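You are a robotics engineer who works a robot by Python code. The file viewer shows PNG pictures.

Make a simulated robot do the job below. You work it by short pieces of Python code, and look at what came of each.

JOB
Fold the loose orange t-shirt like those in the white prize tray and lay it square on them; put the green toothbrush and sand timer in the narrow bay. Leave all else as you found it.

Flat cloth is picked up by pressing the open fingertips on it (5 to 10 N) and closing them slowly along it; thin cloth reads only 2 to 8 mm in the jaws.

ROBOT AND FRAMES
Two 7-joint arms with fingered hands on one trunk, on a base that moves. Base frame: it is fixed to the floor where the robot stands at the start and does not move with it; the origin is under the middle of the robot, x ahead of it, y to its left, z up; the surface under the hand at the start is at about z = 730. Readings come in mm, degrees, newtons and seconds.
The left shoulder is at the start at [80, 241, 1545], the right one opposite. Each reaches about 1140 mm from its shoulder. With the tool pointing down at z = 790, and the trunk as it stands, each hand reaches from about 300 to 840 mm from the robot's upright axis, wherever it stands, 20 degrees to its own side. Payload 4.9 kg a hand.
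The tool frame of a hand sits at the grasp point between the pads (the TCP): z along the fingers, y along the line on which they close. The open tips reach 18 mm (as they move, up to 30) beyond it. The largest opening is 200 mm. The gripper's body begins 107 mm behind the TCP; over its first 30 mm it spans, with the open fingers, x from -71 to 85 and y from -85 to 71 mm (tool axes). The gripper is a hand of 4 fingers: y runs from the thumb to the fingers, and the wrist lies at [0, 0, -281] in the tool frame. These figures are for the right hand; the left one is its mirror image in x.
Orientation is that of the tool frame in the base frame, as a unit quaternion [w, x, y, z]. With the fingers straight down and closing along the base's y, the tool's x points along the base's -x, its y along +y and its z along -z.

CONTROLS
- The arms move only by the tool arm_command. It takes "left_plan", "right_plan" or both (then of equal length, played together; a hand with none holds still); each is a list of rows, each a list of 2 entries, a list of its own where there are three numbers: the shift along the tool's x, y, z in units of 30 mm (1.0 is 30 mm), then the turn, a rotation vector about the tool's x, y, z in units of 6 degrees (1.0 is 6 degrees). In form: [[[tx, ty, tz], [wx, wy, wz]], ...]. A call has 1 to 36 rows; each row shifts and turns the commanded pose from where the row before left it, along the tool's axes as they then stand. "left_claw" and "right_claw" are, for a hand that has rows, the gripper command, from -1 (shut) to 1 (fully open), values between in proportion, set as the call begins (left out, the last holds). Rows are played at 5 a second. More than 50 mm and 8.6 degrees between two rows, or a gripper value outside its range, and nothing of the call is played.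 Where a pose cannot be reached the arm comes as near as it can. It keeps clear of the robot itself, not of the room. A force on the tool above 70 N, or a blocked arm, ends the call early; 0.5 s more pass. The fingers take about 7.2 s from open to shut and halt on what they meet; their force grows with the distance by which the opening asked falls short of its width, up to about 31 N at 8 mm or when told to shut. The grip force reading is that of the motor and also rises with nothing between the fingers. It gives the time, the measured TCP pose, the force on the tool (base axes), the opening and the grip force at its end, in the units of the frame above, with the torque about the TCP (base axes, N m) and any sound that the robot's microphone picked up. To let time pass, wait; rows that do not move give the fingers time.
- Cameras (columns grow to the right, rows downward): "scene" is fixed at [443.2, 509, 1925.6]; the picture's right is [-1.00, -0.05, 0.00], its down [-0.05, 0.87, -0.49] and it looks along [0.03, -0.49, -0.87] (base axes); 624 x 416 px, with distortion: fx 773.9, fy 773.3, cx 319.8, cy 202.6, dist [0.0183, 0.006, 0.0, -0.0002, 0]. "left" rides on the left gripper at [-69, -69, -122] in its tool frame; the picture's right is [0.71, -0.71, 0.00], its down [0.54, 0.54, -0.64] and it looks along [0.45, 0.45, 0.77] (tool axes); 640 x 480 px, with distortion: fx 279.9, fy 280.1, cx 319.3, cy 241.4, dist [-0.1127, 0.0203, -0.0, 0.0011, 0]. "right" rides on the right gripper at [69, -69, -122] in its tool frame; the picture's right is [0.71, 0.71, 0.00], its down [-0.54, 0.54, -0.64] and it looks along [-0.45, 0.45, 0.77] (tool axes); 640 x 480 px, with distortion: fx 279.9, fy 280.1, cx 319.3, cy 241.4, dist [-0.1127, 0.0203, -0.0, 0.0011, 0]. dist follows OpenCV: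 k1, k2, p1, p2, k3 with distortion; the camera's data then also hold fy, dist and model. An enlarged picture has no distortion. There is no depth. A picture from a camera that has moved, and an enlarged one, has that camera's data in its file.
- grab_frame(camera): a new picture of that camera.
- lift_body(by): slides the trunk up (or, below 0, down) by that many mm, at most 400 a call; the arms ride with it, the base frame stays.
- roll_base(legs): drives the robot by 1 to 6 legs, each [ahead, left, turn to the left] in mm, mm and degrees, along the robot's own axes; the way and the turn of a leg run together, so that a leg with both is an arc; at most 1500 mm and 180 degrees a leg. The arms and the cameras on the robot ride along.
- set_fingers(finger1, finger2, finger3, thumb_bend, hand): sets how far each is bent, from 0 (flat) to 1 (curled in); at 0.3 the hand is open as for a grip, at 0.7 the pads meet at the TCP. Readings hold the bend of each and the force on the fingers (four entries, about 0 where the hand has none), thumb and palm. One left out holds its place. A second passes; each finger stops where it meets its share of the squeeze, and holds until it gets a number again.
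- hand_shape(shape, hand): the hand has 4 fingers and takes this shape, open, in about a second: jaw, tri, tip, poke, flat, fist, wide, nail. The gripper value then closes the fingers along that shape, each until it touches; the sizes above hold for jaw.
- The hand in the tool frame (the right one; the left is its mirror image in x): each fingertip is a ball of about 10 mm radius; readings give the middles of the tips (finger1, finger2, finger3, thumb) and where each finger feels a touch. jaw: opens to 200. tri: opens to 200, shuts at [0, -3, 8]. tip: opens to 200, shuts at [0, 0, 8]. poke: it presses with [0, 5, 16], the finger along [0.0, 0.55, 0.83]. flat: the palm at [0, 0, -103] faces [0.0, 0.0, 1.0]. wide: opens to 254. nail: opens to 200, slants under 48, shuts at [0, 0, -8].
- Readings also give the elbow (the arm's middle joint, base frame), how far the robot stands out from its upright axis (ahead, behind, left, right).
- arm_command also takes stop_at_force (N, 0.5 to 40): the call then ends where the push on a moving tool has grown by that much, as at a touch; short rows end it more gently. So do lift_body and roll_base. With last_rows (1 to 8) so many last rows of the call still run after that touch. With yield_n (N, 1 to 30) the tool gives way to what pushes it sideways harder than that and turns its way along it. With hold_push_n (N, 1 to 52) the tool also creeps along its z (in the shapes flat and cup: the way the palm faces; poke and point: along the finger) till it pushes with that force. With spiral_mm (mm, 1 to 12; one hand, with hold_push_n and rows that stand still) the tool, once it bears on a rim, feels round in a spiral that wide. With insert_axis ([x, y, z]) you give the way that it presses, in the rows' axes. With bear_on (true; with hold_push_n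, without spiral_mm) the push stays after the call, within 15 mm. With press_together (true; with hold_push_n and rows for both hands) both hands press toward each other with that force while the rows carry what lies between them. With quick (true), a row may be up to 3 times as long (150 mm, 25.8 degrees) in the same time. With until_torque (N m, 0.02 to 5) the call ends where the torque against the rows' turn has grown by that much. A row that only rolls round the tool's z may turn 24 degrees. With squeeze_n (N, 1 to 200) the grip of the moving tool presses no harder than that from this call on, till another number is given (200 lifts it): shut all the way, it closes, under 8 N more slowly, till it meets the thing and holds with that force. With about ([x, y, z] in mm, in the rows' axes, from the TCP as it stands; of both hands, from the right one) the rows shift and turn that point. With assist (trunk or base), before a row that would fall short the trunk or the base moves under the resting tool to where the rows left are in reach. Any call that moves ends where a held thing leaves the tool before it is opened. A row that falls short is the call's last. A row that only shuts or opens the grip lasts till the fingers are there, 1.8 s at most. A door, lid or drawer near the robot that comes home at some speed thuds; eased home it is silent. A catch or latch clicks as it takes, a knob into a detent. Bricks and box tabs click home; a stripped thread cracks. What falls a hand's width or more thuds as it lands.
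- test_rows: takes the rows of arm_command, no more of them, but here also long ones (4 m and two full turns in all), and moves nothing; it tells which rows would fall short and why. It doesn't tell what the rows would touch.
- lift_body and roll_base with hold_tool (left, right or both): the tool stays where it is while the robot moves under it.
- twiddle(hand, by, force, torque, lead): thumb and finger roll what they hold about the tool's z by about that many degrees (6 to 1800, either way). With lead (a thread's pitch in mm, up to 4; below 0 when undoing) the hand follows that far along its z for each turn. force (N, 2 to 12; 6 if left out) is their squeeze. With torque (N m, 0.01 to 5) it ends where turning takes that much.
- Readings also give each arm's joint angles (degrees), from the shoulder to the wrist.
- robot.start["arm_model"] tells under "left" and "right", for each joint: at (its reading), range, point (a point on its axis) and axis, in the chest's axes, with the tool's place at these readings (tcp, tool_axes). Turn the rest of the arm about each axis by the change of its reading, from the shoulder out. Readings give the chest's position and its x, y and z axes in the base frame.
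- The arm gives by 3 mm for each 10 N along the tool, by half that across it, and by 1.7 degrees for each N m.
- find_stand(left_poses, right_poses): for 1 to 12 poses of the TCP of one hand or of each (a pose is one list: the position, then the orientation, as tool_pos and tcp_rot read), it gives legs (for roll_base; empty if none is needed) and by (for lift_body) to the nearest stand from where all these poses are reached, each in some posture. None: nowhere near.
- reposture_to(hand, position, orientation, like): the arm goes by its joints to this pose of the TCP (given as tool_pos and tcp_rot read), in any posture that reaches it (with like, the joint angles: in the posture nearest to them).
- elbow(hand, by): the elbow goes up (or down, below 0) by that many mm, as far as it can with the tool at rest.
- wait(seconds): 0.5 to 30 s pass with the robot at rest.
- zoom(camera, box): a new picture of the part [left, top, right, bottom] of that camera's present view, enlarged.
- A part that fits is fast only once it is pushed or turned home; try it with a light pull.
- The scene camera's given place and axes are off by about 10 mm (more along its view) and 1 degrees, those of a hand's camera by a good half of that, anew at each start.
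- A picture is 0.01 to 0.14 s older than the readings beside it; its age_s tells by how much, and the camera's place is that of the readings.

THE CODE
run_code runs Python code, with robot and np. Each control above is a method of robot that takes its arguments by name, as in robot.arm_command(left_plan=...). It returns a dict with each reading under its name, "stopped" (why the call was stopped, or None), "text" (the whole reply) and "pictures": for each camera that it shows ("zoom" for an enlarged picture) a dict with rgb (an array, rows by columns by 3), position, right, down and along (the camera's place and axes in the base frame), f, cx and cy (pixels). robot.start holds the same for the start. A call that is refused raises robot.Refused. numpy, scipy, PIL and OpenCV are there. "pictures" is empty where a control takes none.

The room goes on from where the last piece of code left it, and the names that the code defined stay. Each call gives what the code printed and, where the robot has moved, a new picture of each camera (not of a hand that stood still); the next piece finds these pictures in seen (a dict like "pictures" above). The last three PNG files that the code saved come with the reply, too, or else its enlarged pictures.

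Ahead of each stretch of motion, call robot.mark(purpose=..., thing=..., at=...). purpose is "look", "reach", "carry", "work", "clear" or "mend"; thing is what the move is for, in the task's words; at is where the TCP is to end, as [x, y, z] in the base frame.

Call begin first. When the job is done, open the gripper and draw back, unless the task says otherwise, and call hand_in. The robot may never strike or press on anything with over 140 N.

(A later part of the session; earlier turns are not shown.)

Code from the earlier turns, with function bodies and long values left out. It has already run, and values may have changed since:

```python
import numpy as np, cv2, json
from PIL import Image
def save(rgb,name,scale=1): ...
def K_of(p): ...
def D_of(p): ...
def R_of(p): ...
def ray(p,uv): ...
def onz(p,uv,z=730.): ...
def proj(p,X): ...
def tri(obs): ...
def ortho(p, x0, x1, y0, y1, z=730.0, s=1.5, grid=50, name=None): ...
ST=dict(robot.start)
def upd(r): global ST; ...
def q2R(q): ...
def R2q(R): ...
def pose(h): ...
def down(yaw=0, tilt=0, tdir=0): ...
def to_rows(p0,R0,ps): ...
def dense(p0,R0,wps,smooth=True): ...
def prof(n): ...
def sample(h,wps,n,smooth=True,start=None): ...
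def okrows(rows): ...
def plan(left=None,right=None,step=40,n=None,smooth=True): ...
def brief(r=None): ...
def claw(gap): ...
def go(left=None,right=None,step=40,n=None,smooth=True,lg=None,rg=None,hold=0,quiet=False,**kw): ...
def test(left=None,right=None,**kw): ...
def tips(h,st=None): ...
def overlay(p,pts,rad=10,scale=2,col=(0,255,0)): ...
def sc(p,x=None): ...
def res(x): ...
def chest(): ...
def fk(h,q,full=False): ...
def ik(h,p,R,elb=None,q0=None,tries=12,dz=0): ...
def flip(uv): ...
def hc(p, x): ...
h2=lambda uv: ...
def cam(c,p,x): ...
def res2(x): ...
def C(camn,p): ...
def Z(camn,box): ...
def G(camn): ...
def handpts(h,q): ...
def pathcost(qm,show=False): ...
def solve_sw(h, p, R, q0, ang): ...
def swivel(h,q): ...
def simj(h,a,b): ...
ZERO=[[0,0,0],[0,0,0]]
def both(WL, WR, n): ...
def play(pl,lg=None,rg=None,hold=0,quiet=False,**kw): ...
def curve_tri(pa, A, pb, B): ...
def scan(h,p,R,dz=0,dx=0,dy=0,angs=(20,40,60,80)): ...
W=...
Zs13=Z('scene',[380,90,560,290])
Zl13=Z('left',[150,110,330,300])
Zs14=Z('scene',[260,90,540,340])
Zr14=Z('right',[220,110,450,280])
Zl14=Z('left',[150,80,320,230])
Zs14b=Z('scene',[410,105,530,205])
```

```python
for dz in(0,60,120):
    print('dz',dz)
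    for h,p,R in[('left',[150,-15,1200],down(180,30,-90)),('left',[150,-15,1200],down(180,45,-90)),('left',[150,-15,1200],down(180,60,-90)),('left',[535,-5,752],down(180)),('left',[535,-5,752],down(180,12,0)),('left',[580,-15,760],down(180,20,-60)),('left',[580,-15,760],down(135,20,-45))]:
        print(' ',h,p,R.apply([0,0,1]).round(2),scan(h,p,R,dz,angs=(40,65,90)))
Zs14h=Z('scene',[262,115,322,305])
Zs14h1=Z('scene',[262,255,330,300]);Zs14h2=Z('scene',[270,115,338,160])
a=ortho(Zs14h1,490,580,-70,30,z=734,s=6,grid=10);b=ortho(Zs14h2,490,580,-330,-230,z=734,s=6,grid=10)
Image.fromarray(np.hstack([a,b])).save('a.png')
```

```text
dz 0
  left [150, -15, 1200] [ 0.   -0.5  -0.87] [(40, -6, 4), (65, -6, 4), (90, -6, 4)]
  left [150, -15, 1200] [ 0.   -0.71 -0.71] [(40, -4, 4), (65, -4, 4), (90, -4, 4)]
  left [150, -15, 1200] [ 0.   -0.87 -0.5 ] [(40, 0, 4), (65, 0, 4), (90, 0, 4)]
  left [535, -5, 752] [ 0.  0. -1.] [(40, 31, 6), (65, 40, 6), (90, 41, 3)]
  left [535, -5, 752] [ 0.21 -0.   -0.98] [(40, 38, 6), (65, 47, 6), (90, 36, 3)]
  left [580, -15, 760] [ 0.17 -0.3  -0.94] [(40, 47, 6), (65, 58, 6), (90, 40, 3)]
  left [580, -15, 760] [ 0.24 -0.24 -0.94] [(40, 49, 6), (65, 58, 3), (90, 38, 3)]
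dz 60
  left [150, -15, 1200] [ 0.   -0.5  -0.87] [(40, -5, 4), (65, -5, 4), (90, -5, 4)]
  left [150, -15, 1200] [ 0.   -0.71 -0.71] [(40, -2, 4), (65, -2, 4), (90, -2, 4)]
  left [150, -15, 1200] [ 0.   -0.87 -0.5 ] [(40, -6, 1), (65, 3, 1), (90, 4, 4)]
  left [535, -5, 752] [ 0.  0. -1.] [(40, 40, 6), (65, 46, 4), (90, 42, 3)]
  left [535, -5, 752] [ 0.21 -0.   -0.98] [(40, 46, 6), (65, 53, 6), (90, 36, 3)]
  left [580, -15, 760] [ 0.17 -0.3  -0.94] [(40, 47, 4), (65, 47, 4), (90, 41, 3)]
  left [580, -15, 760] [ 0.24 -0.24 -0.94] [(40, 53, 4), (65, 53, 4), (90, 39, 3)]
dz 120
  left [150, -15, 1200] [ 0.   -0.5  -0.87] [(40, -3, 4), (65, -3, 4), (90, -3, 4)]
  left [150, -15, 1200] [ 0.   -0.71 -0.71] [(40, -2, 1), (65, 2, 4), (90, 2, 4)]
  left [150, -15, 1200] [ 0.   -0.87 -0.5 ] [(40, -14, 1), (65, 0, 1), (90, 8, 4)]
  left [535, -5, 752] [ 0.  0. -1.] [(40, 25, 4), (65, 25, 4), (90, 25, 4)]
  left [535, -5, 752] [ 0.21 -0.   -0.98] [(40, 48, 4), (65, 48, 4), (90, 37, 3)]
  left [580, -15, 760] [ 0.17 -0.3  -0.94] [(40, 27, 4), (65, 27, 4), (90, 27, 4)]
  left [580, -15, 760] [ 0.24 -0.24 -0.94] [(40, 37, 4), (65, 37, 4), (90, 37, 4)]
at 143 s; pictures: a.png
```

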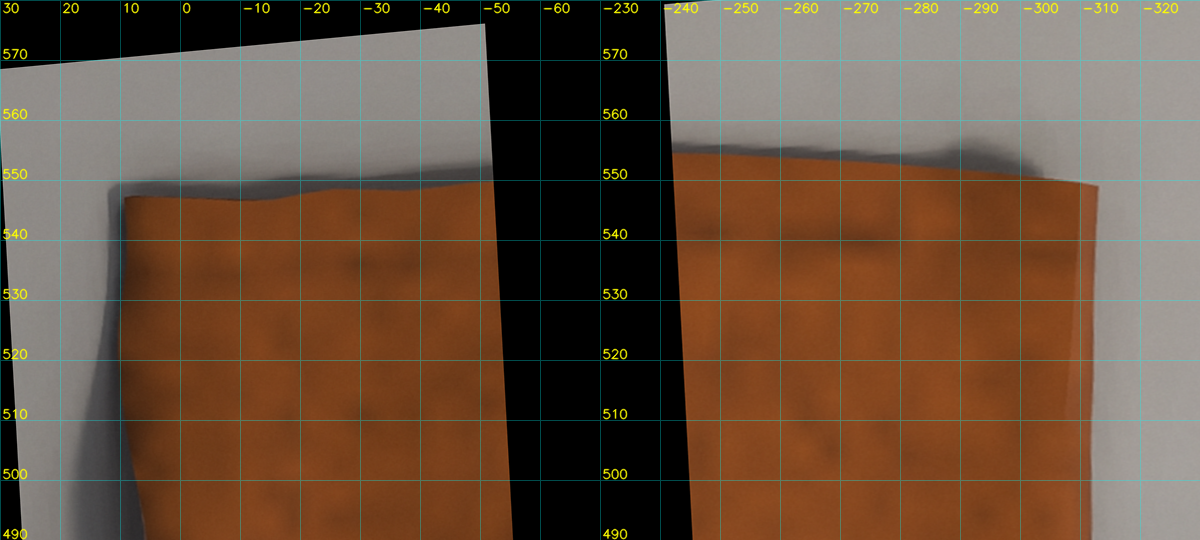

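```python
for R in(down(180,25,-125),down(180,30,-120),down(180,35,-120)): print(R.apply([0,0,1]).round(2),scan('left',[155,-30,1195],R,0,angs=(40,65,90)))
WL=[([340,30,900],down(175,12,-80)),([505,-12,815],down(180)),([535,-17,764],down(180))]
WR=[([330,-315,865],down(10,4,90)),([508,-289,815],down(0)),([538,-286,764],down(0))]
pl,d=both(WL,WR,14);print(robot.test_rows(**pl)['text'])
robot.mark(purpose='reach',thing='loose orange t-shirt (hem corners)',at=[535,-17,752])
r=play(pl,lg=26,rg=26,squeeze_n=14)
Zl15=Z('left',[230,120,430,270]);Zr15=Z('right',[210,120,410,270])
a=ortho(Zl15,490,580,-70,30,z=734,s=6,grid=10);b=ortho(Zr15,490,580,-330,-230,z=734,s=6,grid=10)
Image.fromarray(np.hstack([a,b])).save('a.png');print(tips('left').round(),tips('right').round())
```

```text
[-0.24 -0.35 -0.91] [(40, -5, 6), (65, 4, 4), (90, 4, 4)]
[-0.25 -0.43 -0.87] [(40, 0, 6), (65, 4, 4), (90, 4, 4)]
[-0.29 -0.5  -0.82] [(40, 2, 6), (65, 6, 4), (90, 6, 4)]
every row is in reach
left fingertips at the last pose, as now bent (base frame): [[388.0, -18.0, 778.0], [534.0, -45.0, 756.0], [678.0, -18.0, 775.0], [534.0, 9.0, 756.0]]
right fingertips at the last pose, as now bent (base frame): [[392.0, -286.0, 777.0], [538.0, -258.0, 756.0], [681.0, -286.0, 775.0], [538.0, -314.0, 756.0]]
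left p [534.  -17.9 763.9] z [-0. -0. -1.] y [ 0. -1.  0.] F [0.1, -0.6, 0.3] gap 26.2 grip 0.0 J [25.0, 64.1, -107.1, 64.0, 72.1, -64.3, -42.9] elb [250.0, 225.0, 1238.0]
right p [ 537.9 -285.7  763.8] z [ 0. -0. -1.] y [ 0.  1. -0.] F [-1.0, -1.6, 1.3] gap 25.3 grip 0.1 J [27.0, 51.7, -86.6, 63.5, 53.3, -76.3, -50.0] elb [207.0, -512.0, 1169.0]
t 147.1 stopped None chest [-198.3, -148.2, 1444.1]
  > left joints allow a turn about the tool's z of: [130.0, -230.0]
  > right joints allow a turn about the tool's z of: [240.0, -130.0]
[[391. -18. 775.]
 [534. -41. 756.]
 [680. -18. 778.]
 [534.   5. 756.]] [[ 392. -286.  776.]
 [ 538. -264.  756.]
 [ 684. -286.  778.]
 [ 538. -308.  756.]]
at 147 s; pictures: scene, right, left, a.png
```

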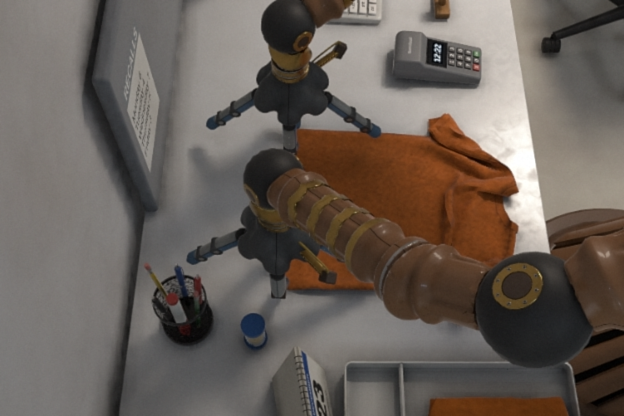

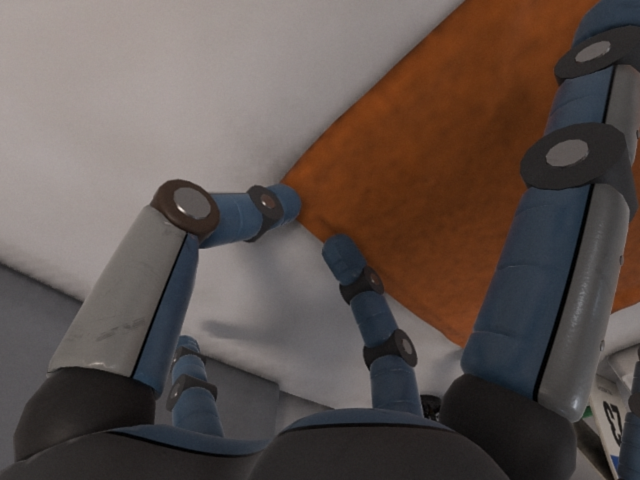

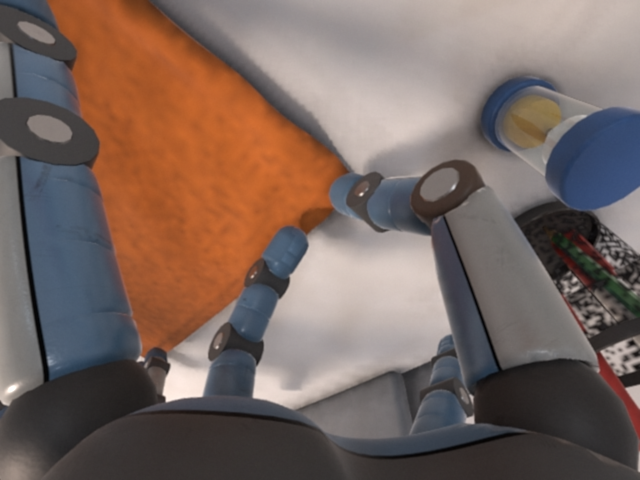

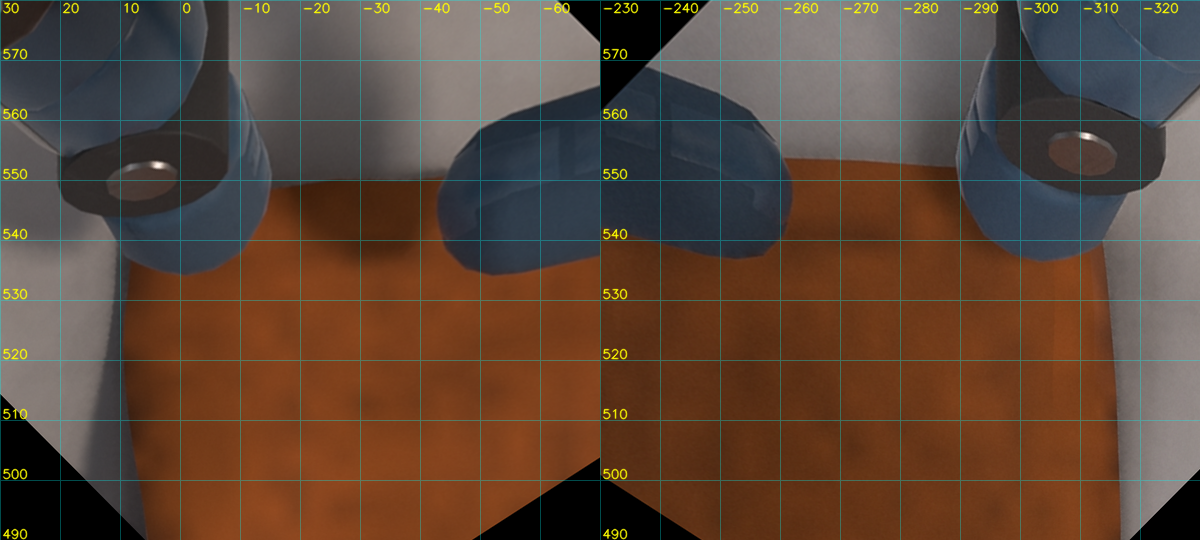

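```python
def lin(h,d,n):
    p,R=pose(h);return to_rows(p,R,[(p+np.array(d,float)*(i+1)/n,R) for i in range(n)])
r=upd(robot.arm_command(left_plan=lin('left',[0,0,-11.5],3)+[ZERO],right_plan=lin('right',[0,0,-11.5],3)+[ZERO]));brief(r)
r=upd(robot.arm_command(left_plan=lin('left',[0,-12,0],5)+[ZERO]*3,right_plan=lin('right',[0,12,0],5)+[ZERO]*3,left_claw=-1,right_claw=-1,hold_push_n=5,squeeze_n=14));brief(r)
print(ST['left_fingertips'],ST['right_fingertips'])
a=Z('left',[230,140,410,275])['rgb'][::-1,::-1];b=Z('right',[230,140,410,275])['rgb'][::-1,::-1]
save(np.hstack([a,b]),'a.png',1)
```

```text
left p [534.2 -18.5 752.4] z [-0. -0. -1.] y [ 0. -1.  0.] F [-0.8, 0.5, -0.3] gap 26.2 grip 0.1 J [24.3, 63.1, -107.0, 62.2, 71.9, -63.6, -43.7] elb [248.0, 219.0, 1231.0]
right p [ 538.4 -286.2  752.5] z [ 0. -0. -1.] y [ 0.  1. -0.] F [0.2, -0.5, 0.7] gap 25.3 grip 0.1 J [26.3, 51.9, -87.7, 61.7, 54.2, -74.6, -50.3] elb [209.0, -508.0, 1169.0]
t 148.2 stopped None chest [-198.3, -148.2, 1443.7]
  > left joints allow a turn about the tool's z of: [120.0, -230.0]
  > right joints allow a turn about the tool's z of: [240.0, -120.0]
left p [534.4 -31.  751.3] z [-0. -0. -1.] y [ 0. -1.  0.] F [0.5, 0.7, 3.8] gap 0.0 grip 13.7 J [22.8, 62.7, -106.3, 61.2, 71.8, -63.6, -43.4] elb [250.0, 208.0, 1229.0]
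right p [ 539.2 -273.9  753.1] z [ 0. -0. -1.] y [ 0.  1. -0.] F [0.9, -1.7, 4.5] gap 0.0 grip 14.1 J [24.8, 51.9, -87.0, 61.0, 54.2, -74.5, -49.8] elb [212.0, -500.0, 1170.0]
t 150.3 stopped None chest [-199.2, -148.4, 1443.7]
  > left joints allow a turn about the tool's z of: [130.0, -230.0]
  > right joints allow a turn about the tool's z of: [240.0, -120.0]
[[-128.3, -0.2, -2.7], [0.3, 6.5, 9.1], [130.2, 0.6, -2.8], [-0.5, -5.8, 8.0]] [[127.5, 0.4, 0.1], [-0.6, 11.0, 10.3], [-127.9, 0.3, 0.5], [-0.4, -8.0, 10.6]]
at 150 s; pictures: scene, right, left, a.png
```

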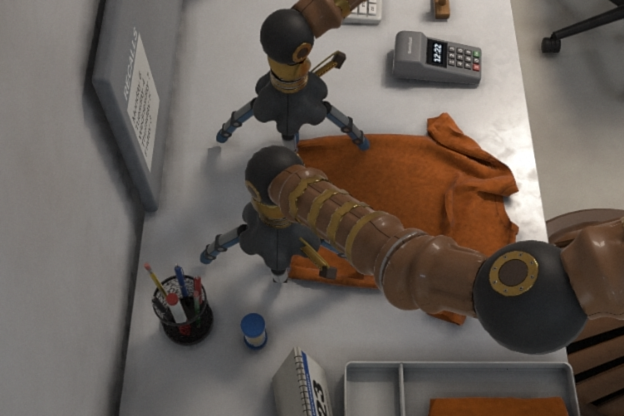

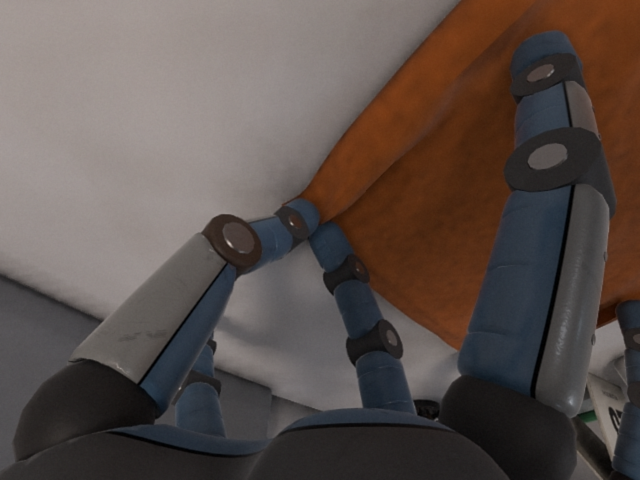

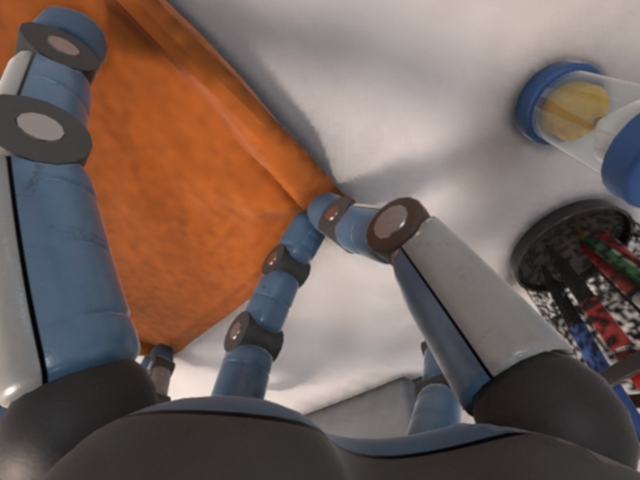

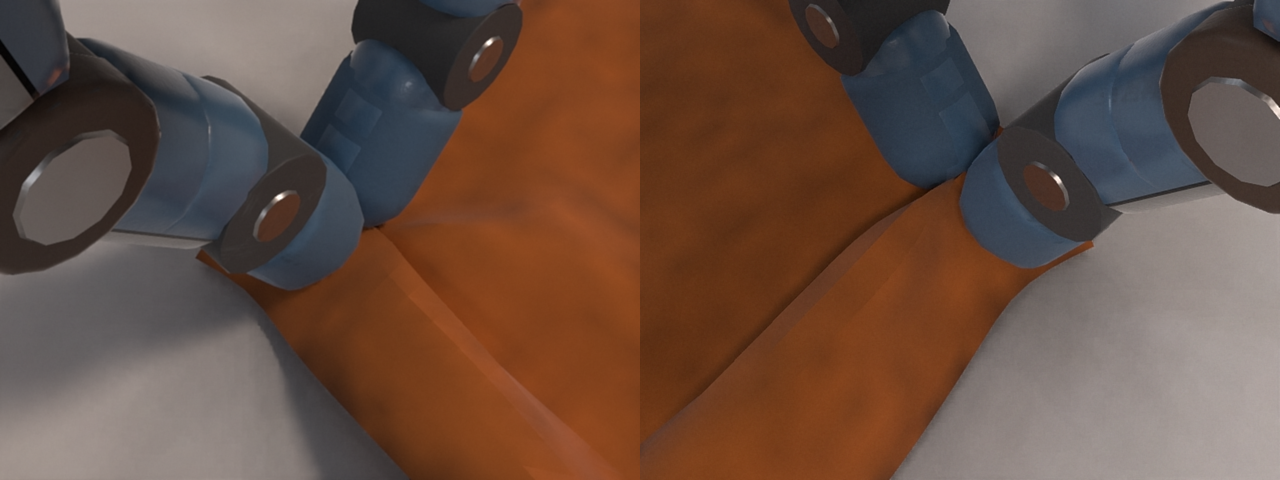

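```python
robot.mark(purpose='work',thing='loose orange t-shirt (hang it by the hem)',at=[155,-30,1195])
r=upd(robot.arm_command(left_plan=lin('left',[-12,0,28],4),right_plan=lin('right',[-12,0,28],4)));brief(r)
print(ST['left_fingertips'],ST['right_fingertips'])
a=Z('left',[200,110,440,290])['rgb'][::-1,::-1];b=Z('right',[200,110,440,290])['rgb'][::-1,::-1]
save(np.hstack([a,b]),'a.png',1)
```

```text
left p [521.9 -30.  778.6] z [-0. -0. -1.] y [ 0. -1.  0.] F [0.5, 0.0, -0.5] gap 0.0 grip 5.8 J [26.2, 64.5, -106.7, 68.7, 70.4, -66.2, -39.6] elb [248.0, 233.0, 1240.0]
right p [ 526.1 -274.2  779. ] z [ 0. -0. -1.] y [ 0.  1. -0.] F [0.4, -2.5, 0.3] gap 0.0 grip 13.6 J [28.4, 52.0, -87.8, 68.3, 53.1, -78.4, -47.0] elb [205.0, -521.0, 1170.0]
t 151.7 stopped None chest [-198.6, -148.3, 1443.7]
  > left joints allow a turn about the tool's z of: [130.0, -230.0]
  > right joints allow a turn about the tool's z of: [240.0, -130.0]
[[-117.7, 0.2, 5.4], [-0.1, 7.6, 8.8], [117.4, 0.2, 5.3], [0.2, -6.2, 8.6]] [[116.3, -0.2, 6.3], [-0.6, 11.0, 10.3], [-116.3, 0.7, 6.0], [-0.4, -8.0, 10.6]]
at 152 s; pictures: scene, right, left, a.png
```

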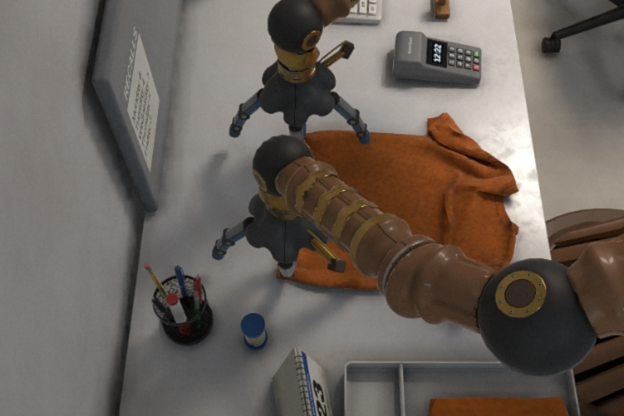

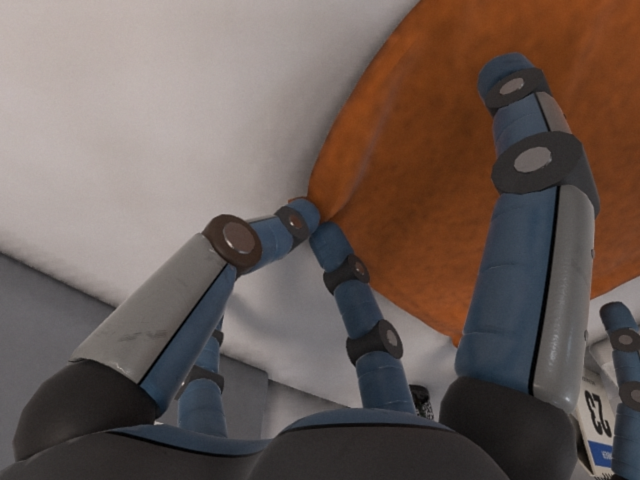

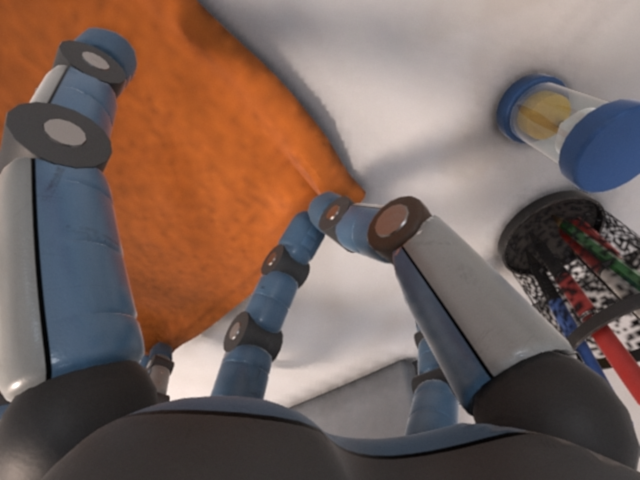

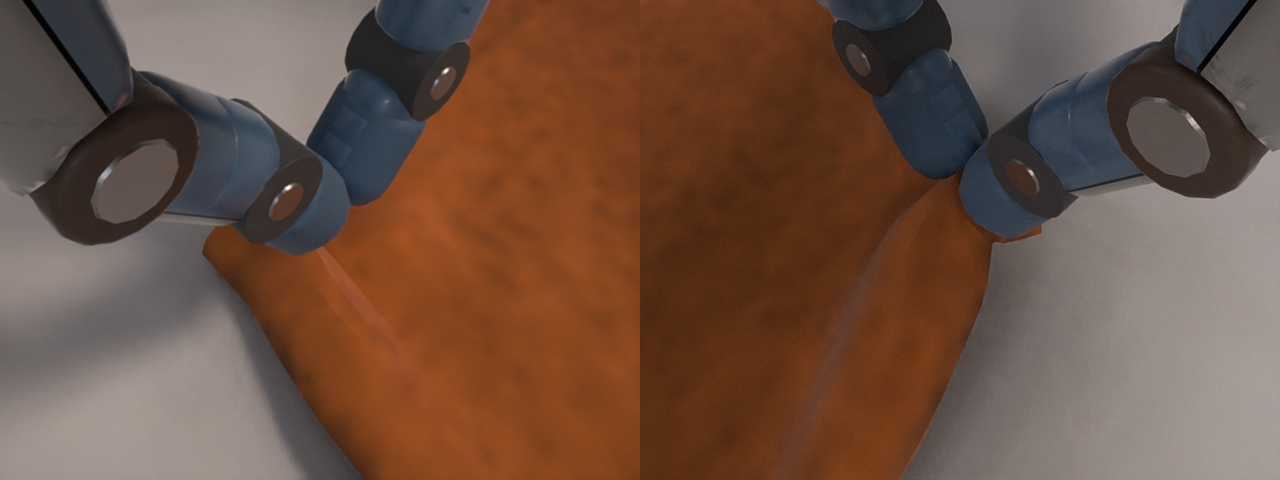

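```python
Zl16=Z('left',[200,110,440,290]);Zs16=Z('scene',[262,245,345,300])
a=ortho(Zl16,480,580,-80,30,z=735,s=6,grid=10);b=ortho(Zs16,480,580,-80,30,z=735,s=6,grid=10)
Image.fromarray(np.hstack([a,b])).save('a.png')
```

```text
at 152 s; pictures: a.png
```

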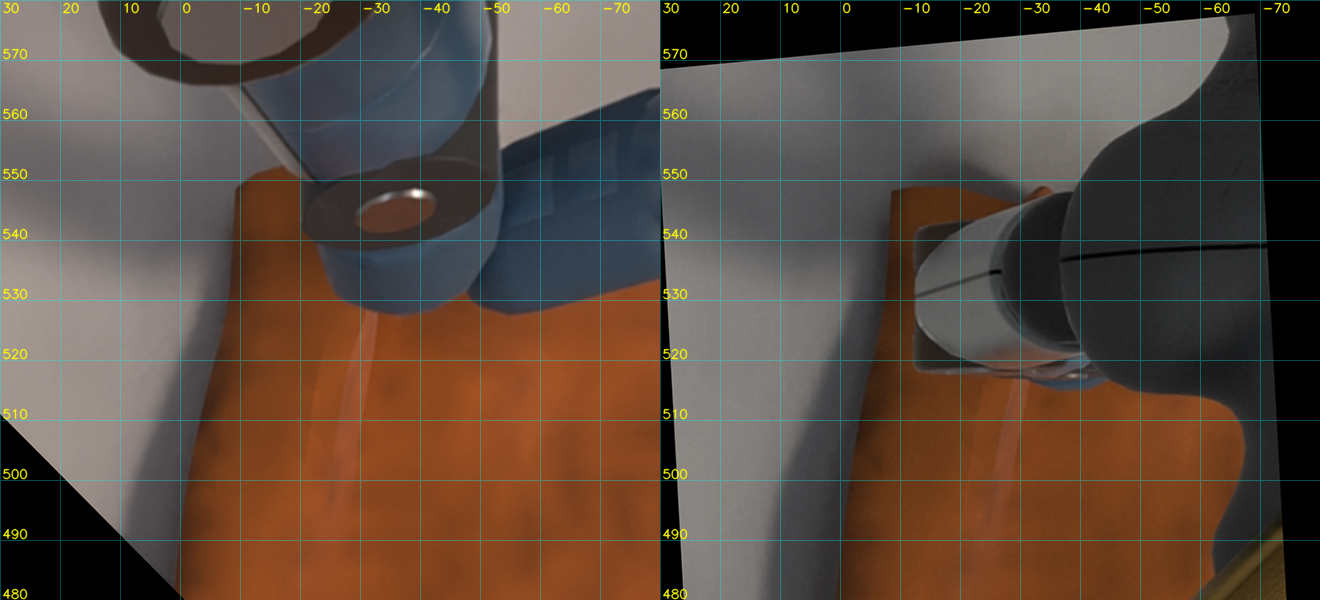

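```python
def held(h):
    t=np.array(ST[h+'_fingertips']);return round(float(np.linalg.norm(t[1]-t[3])),1),t[1].round().tolist(),t[3].round().tolist(),ST[h+'_grip_force']
robot.mark(purpose='mend',thing='loose orange t-shirt (left hem corner)',at=[536,-34,751])
r=go(left=[([533,-33,770],down(180)),([536,-34,753],down(180))],n=7,lg=33,quiet=True)
r=upd(robot.arm_command(left_plan=[ZERO]*4,hold_push_n=7));brief(r)
r=upd(robot.arm_command(left_plan=lin('left',[0,-12,0],6)+[ZERO]*3,left_claw=-1,hold_push_n=7,squeeze_n=14));brief(r)
print(held('left'),held('right'))
save(Z('left',[230,140,410,275])['rgb'][::-1,::-1],'a.png',1.5)
```

```text
left p [536.5 -35.4 749.6] z [-0.   -0.01 -1.  ] y [ 0.   -1.    0.01] F [0.7, -1.2, 6.2] gap 34.2 grip 0.0 J [22.0, 62.4, -106.0, 60.1, 72.1, -63.2, -43.8] elb [251.0, 203.0, 1228.0]
right p [ 526.1 -274.4  779.3] z [ 0. -0. -1.] y [ 0.  1. -0.] F [0.4, -2.3, 0.0] gap 0.0 grip 13.9 J [28.3, 52.0, -87.7, 67.9, 53.1, -78.2, -47.1] elb [205.0, -520.0, 1171.0]
t 154.8 stopped None chest [-199.0, -148.6, 1445.3]
  > left joints allow a turn about the tool's z of: [120.0, -230.0]
left p [536.6 -46.9 750. ] z [ 0. -0. -1.] y [ 0. -1.  0.] F [0.2, 0.5, 6.5] gap 0.0 grip 14.4 J [20.7, 62.3, -105.5, 59.5, 71.8, -63.6, -43.1] elb [253.0, 194.0, 1228.0]
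right p [ 526.1 -274.4  779.5] z [ 0. -0. -1.] y [ 0.  1. -0.] F [0.3, -2.5, 0.3] gap 0.0 grip 13.8 J [28.3, 52.0, -87.7, 68.0, 53.1, -78.3, -47.1] elb [205.0, -520.0, 1171.0]
t 157.3 stopped None chest [-199.0, -148.5, 1445.2]
  > left joints allow a turn about the tool's z of: [130.0, -230.0]
(20.8, [0.0, 10.0, 8.0], [-0.0, -11.0, 9.0], 14.4) (20.1, [-0.0, 12.0, 10.0], [-0.0, -8.0, 11.0], 13.8)
at 157 s; pictures: scene, left, a.png
```

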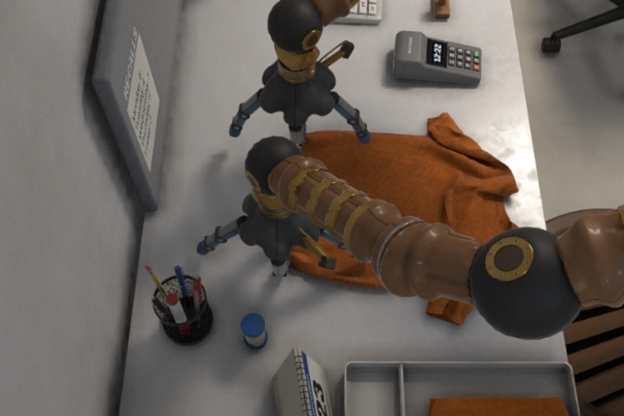

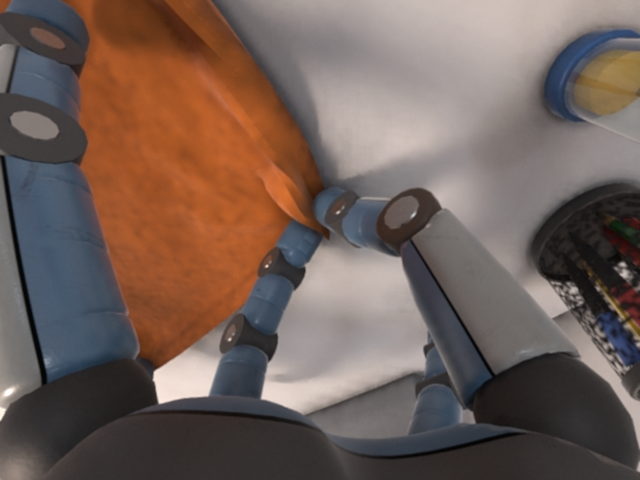

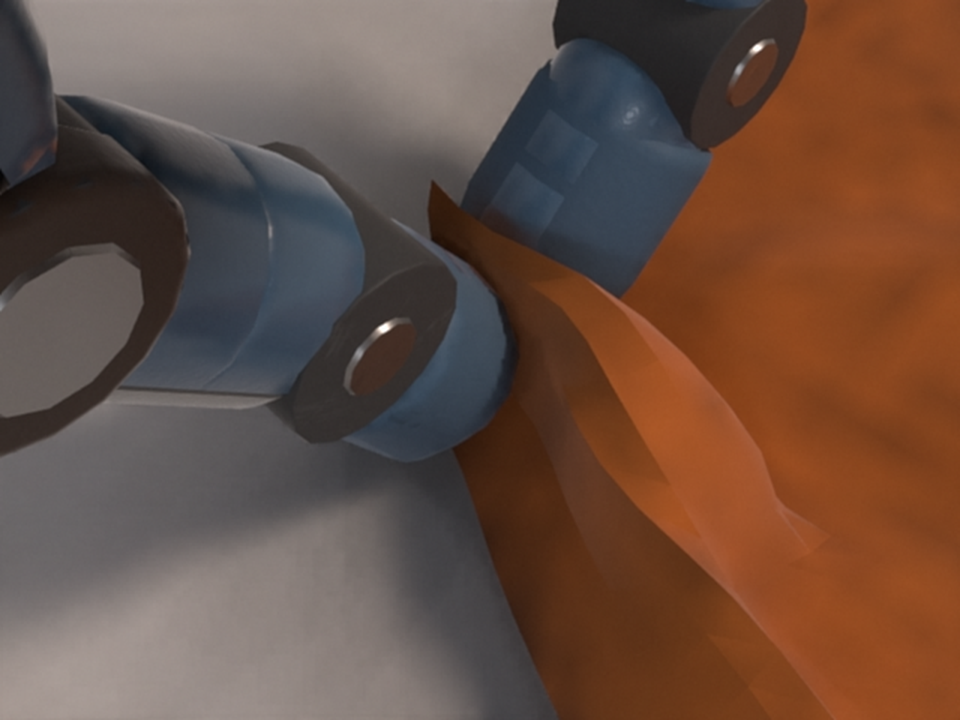

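```python
yl,yr=-40,-272
WL=[([510,-42,795],down(180,3,-90)),([340,yl,990],down(180,18,-100)),([160,yl,1192],down(180,33,-120))]
WR=[([508,-273,798],down(0,3,90)),([340,yr,990],down(0,18,100)),([160,yr,1192],down(0,33,120))]
pl,d=both(WL,WR,22);t=robot.test_rows(**pl)['text'];print(t,d.round())
if 'every row' in t:
    robot.mark(purpose='work',thing='loose orange t-shirt (hang it by the hem)',at=[160,-40,1192])
    r=play(pl,hold=4);print(held('left'),held('right'))
```

```text
every row is in reach
left fingertips at the last pose, as now bent (base frame): [[35.0, -28.0, 1229.0], [159.0, -52.0, 1189.0], [289.0, -47.0, 1157.0], [157.0, -35.0, 1178.0]]
right fingertips at the last pose, as now bent (base frame): [[47.0, -277.0, 1218.0], [158.0, -256.0, 1189.0], [268.0, -261.0, 1156.0], [156.0, -274.0, 1180.0]] [230. 230. 231. 231. 232. 232. 232. 232. 232. 232. 232. 232. 232. 232.
 232. 232. 232. 232. 232. 232. 232. 232.]
left p [ 160.7  -39.6 1190.8] z [-0.28 -0.46 -0.84] y [ 0.07 -0.88  0.46] F [-0.2, 0.8, 0.1] gap 0.0 grip 13.8 J [65.3, 76.9, -86.9, 141.9, 107.1, -78.8, -14.5] elb [93.0, 472.0, 1346.0]
right p [ 160.1 -271.5 1192. ] z [-0.27  0.47 -0.84] y [0.07 0.88 0.47] F [-0.5, -1.8, -0.1] gap 0.0 grip 14.1 J [65.7, 58.2, -77.3, 142.3, 102.9, -98.5, -11.4] elb [70.0, -722.9, 1217.0]
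t 162.6 stopped None chest [-201.5, -148.1, 1444.6]
  > left joints allow a turn about the tool's z of: [160.0, -210.0]
  > right joints allow a turn about the tool's z of: [190.0, -160.0]
(20.8, [0.0, 10.0, 8.0], [-0.0, -11.0, 9.0], 13.8) (18.8, [-1.0, 12.0, 11.0], [0.0, -7.0, 10.0], 14.1)
at 163 s; pictures: scene, right, left
```

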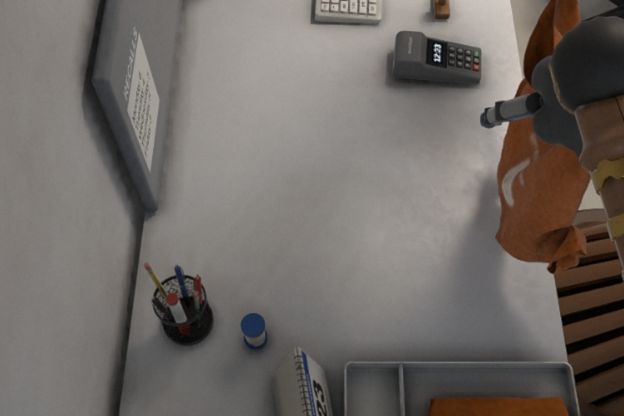

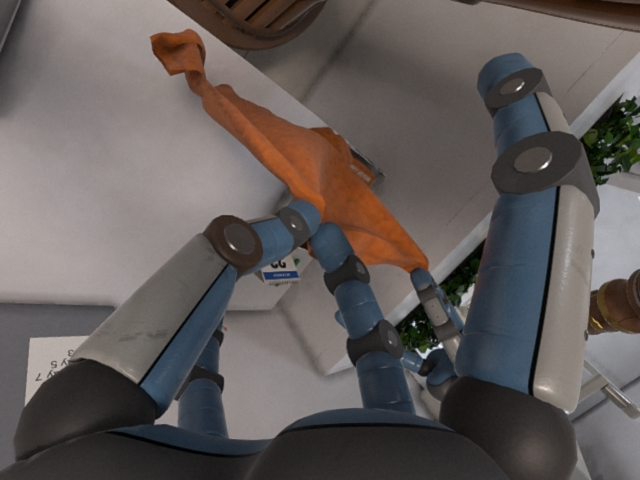

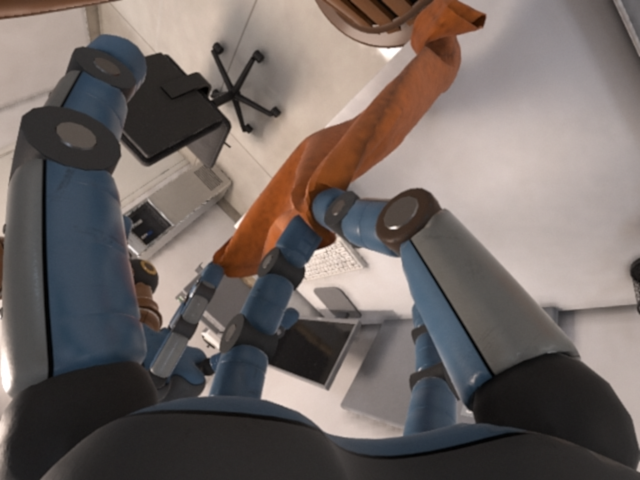

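```python
Zs17=Z('scene',[440,80,624,290]);save(Zs17['rgb'],'a.png',2)
Zl17=Z('left',[290,0,520,200]);save(Zl17['rgb'],'b.png',2)
Zr17=Z('right',[120,10,380,210]);save(Zr17['rgb'],'c.png',2)
```

```text
at 165 s; pictures: a.png, b.png, c.png
```

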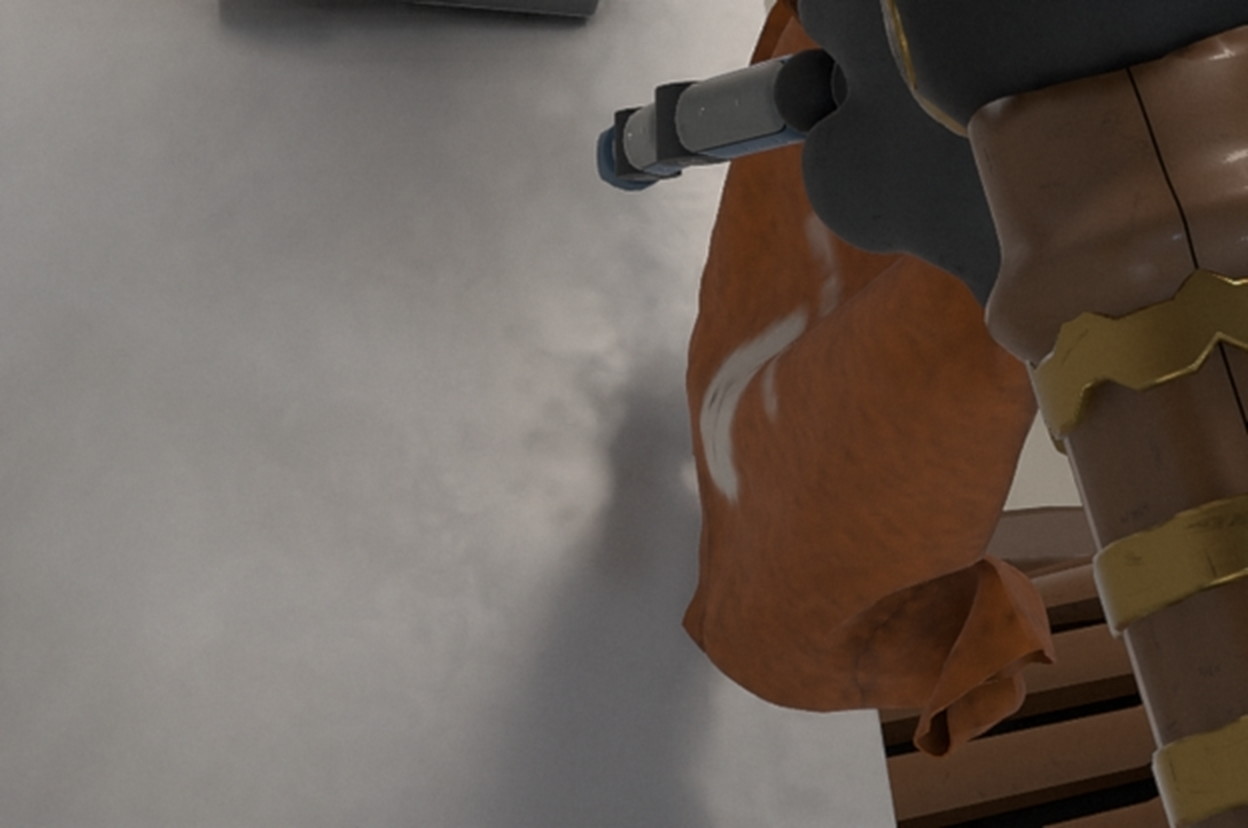

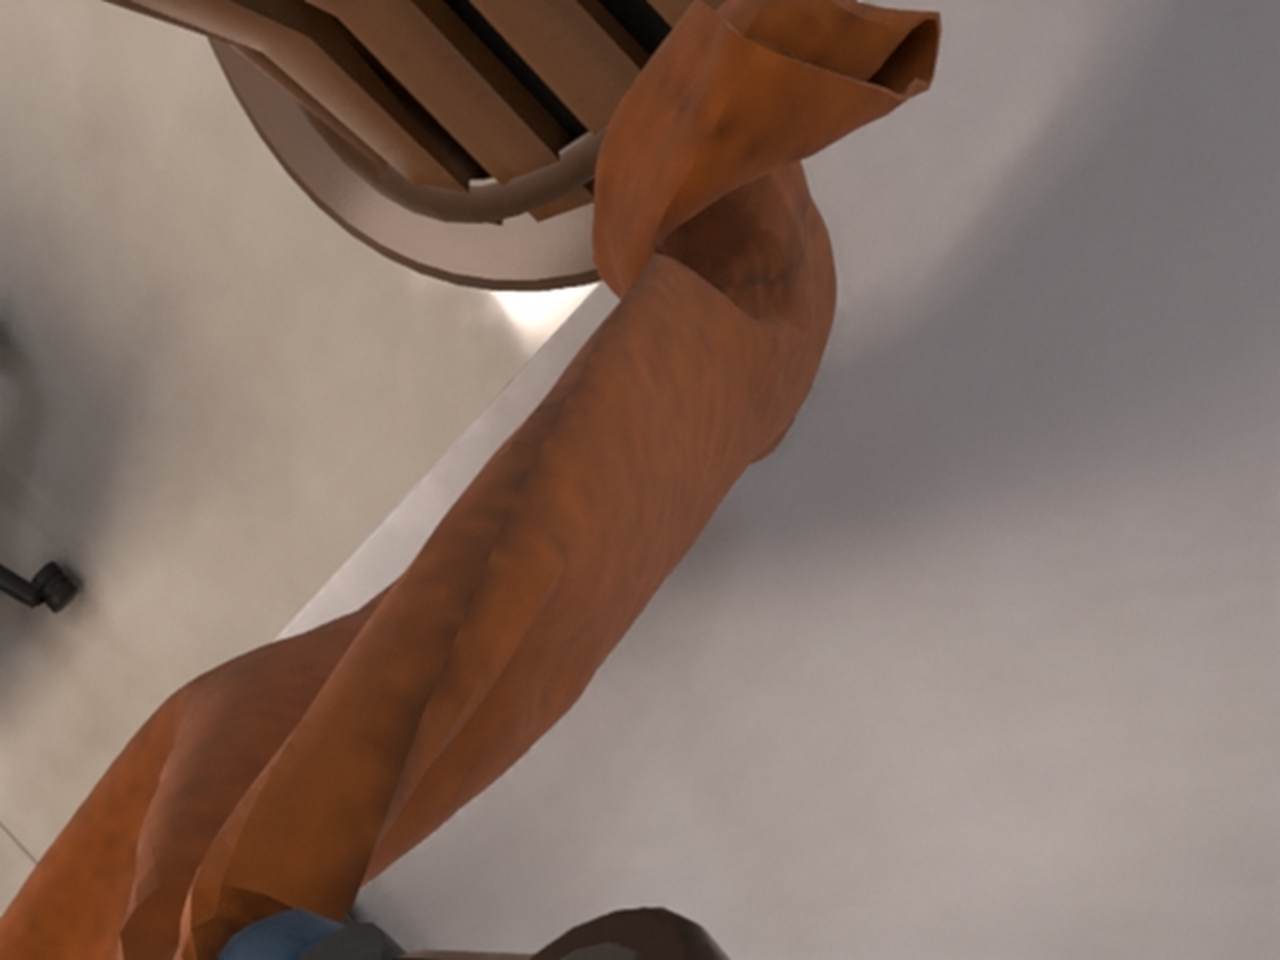

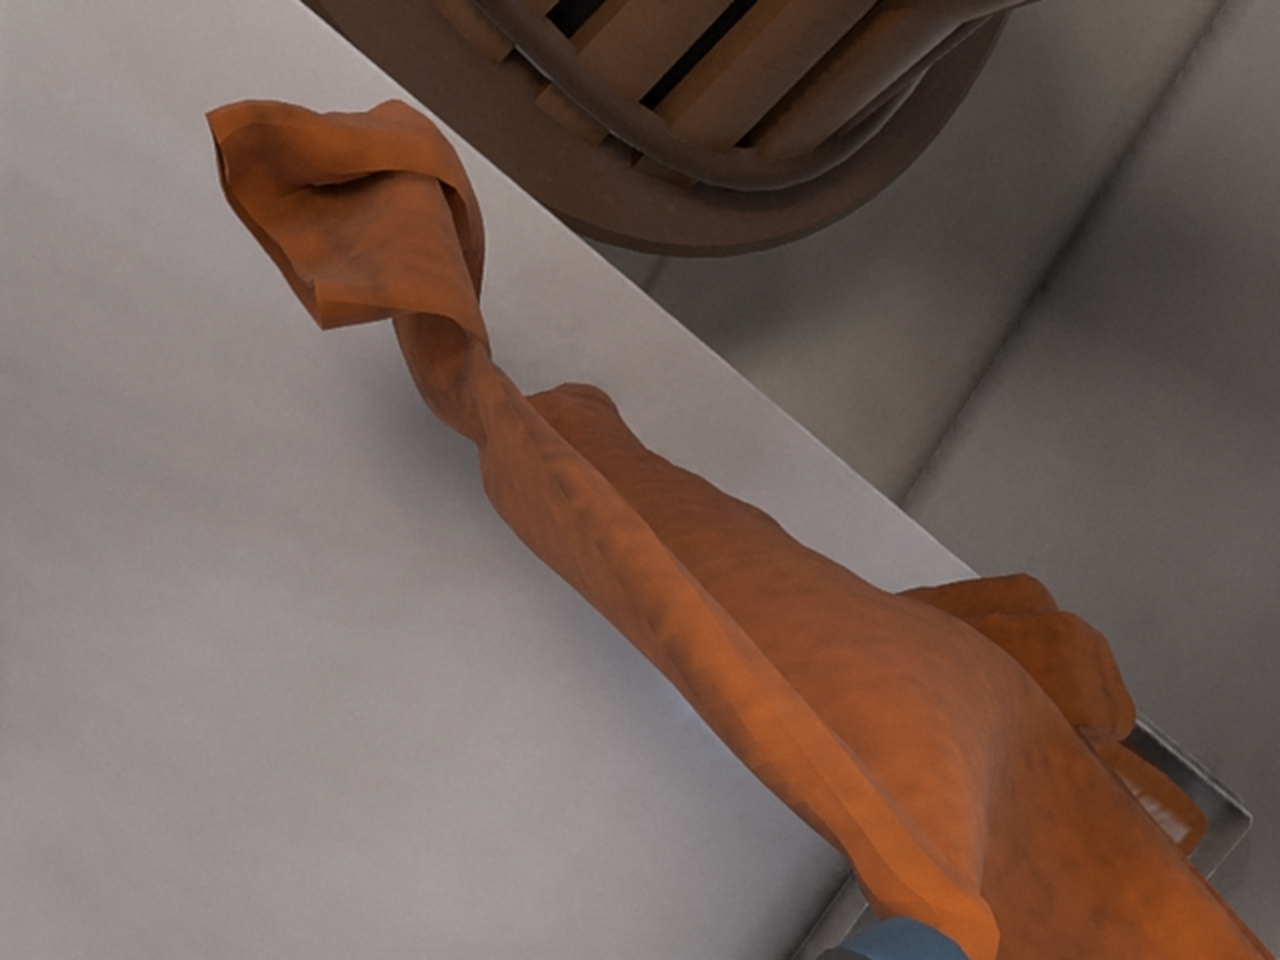

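```python
X,e=tri([(Zs17,h2((684,624))),(Zl17,h2((765,460)))]);print('neckL',X.round(),e)
print([onz(Zs17,h2((684,624)),z)[0].round() for z in(745,760,775)],[onz(Zr17,h2((560,387)),z)[0].round() for z in(745,760,775)])
yl,yr=-31,-281
WL=[([135,yl,1178],down(180,35,-128))];WR=[([135,yr,1178],down(0,35,128))]
WL2=[([165,yl,1150],down(180,33,-124)),([260,yl,1062],down(180,25,-105)),([430,yl,892],down(180,18,-85)),([535,yl,792],down(180,12,-75)),([572,yl,759],down(180,10,-80))]
WR2=[([165,yr,1150],down(0,33,124)),([260,yr,1062],down(0,25,105)),([430,yr,892],down(0,18,85)),([535,yr,792],down(0,12,75)),([572,yr,759],down(0,10,80))]
pl,d=both(WL+WL2,WR+WR2,32);t=robot.test_rows(**pl)['text'];print(t,d.round())
```

```text
neckL [178. -90. 767.] [2.619182796594853, 2.6191827965947905]
[array([172., -99., 745.]), array([175., -92., 760.]), array([178., -84., 775.])] [array([ 142., -175.,  745.]), array([ 141., -181.,  760.]), array([ 140., -187.,  775.])]
every row is in reach
left fingertips at the last pose, as now bent (base frame): [[456.0, -33.0, 749.0], [572.0, -42.0, 752.0], [688.0, -32.0, 756.0], [572.0, -23.0, 747.0]]
right fingertips at the last pose, as now bent (base frame): [[456.0, -280.0, 749.0], [571.0, -267.0, 749.0], [686.0, -280.0, 755.0], [571.0, -286.0, 747.0]] [238. 249. 250. 250. 250. 250. 250. 250. 250. 250. 250. 250. 250. 250.
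 250. 250. 250. 250. 250. 250. 250. 250. 250. 250. 250. 250. 250. 250.
 250. 250. 250. 250.]
at 165 s; pictures: scene
```

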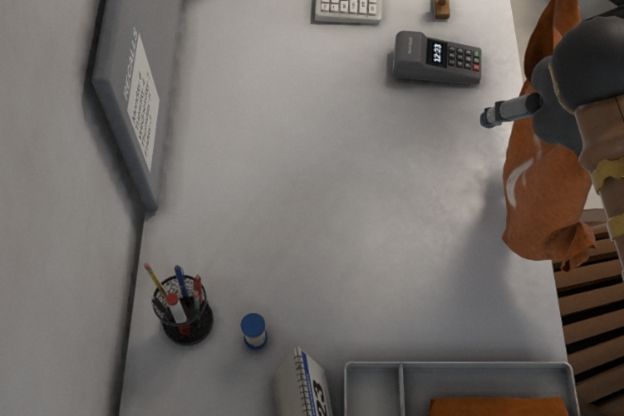

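```python
WL=[([135,yl,1170],down(180,35,-128))];WR=[([135,yr,1170],down(0,35,128))]
robot.mark(purpose='work',thing='loose orange t-shirt (lay it out face down)',at=[578,yl,759])
pl,d=both(WL,WR,7);r=play(pl,hold=3,quiet=True);print(held('left'),held('right'),ST['left_ft_force'],ST['right_ft_force'],r['stopped'])
WL2=[([175,yl,1143],down(180,33,-124)),([265,yl,1062],down(180,25,-105)),([435,yl,892],down(180,18,-85)),([540,yl,792],down(180,12,-80)),([578,yl,760],down(180,10,-88))]
WR2=[([175,yr,1143],down(0,33,124)),([265,yr,1062],down(0,25,105)),([435,yr,892],down(0,18,85)),([540,yr,792],down(0,12,80)),([578,yr,760],down(0,10,88))]
pl,d=both(WL2,WR2,28)
if held('left')[0]>16.5 and held('right')[0]>16.5 and not r['stopped']:
    r=play(pl);print(held('left'),held('right'))
    Zs18=Z('scene',[240,90,540,340]);save(Zs18['rgb'],'a.png',2)
```

```text
(20.8, [0.0, 10.0, 8.0], [-0.0, -11.0, 9.0], 14.1) (18.8, [-1.0, 12.0, 11.0], [0.0, -7.0, 10.0], 14.2) [0.3, -0.6, 0.9] [0.6, -2.4, -0.3] None
left p [577.9 -32.7 759. ] z [ 0.01 -0.17 -0.98] y [-0.   -0.98  0.17] F [-0.3, 1.2, 0.8] gap 0.0 grip 14.5 J [22.6, 60.0, -97.4, 52.1, 78.1, -60.6, -58.5] elb [244.0, 203.0, 1216.0]
right p [ 579.  -278.4  760. ] z [ 0.01  0.18 -0.98] y [-0.    0.98  0.18] F [0.2, -2.1, 1.6] gap 0.0 grip 14.1 J [24.4, 54.9, -86.5, 52.4, 68.3, -66.1, -61.5] elb [226.0, -503.0, 1189.0]
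t 173.0 stopped None chest [-198.2, -148.3, 1444.3]
  > left joints allow a turn about the tool's z of: [110.0, -230.0]
  > right joints allow a turn about the tool's z of: [240.0, -110.0]
(20.8, [0.0, 10.0, 8.0], [-0.0, -11.0, 9.0], 14.5) (18.8, [-1.0, 12.0, 11.0], [0.0, -7.0, 10.0], 14.1)
at 173 s; pictures: scene, right, left, a.png
```

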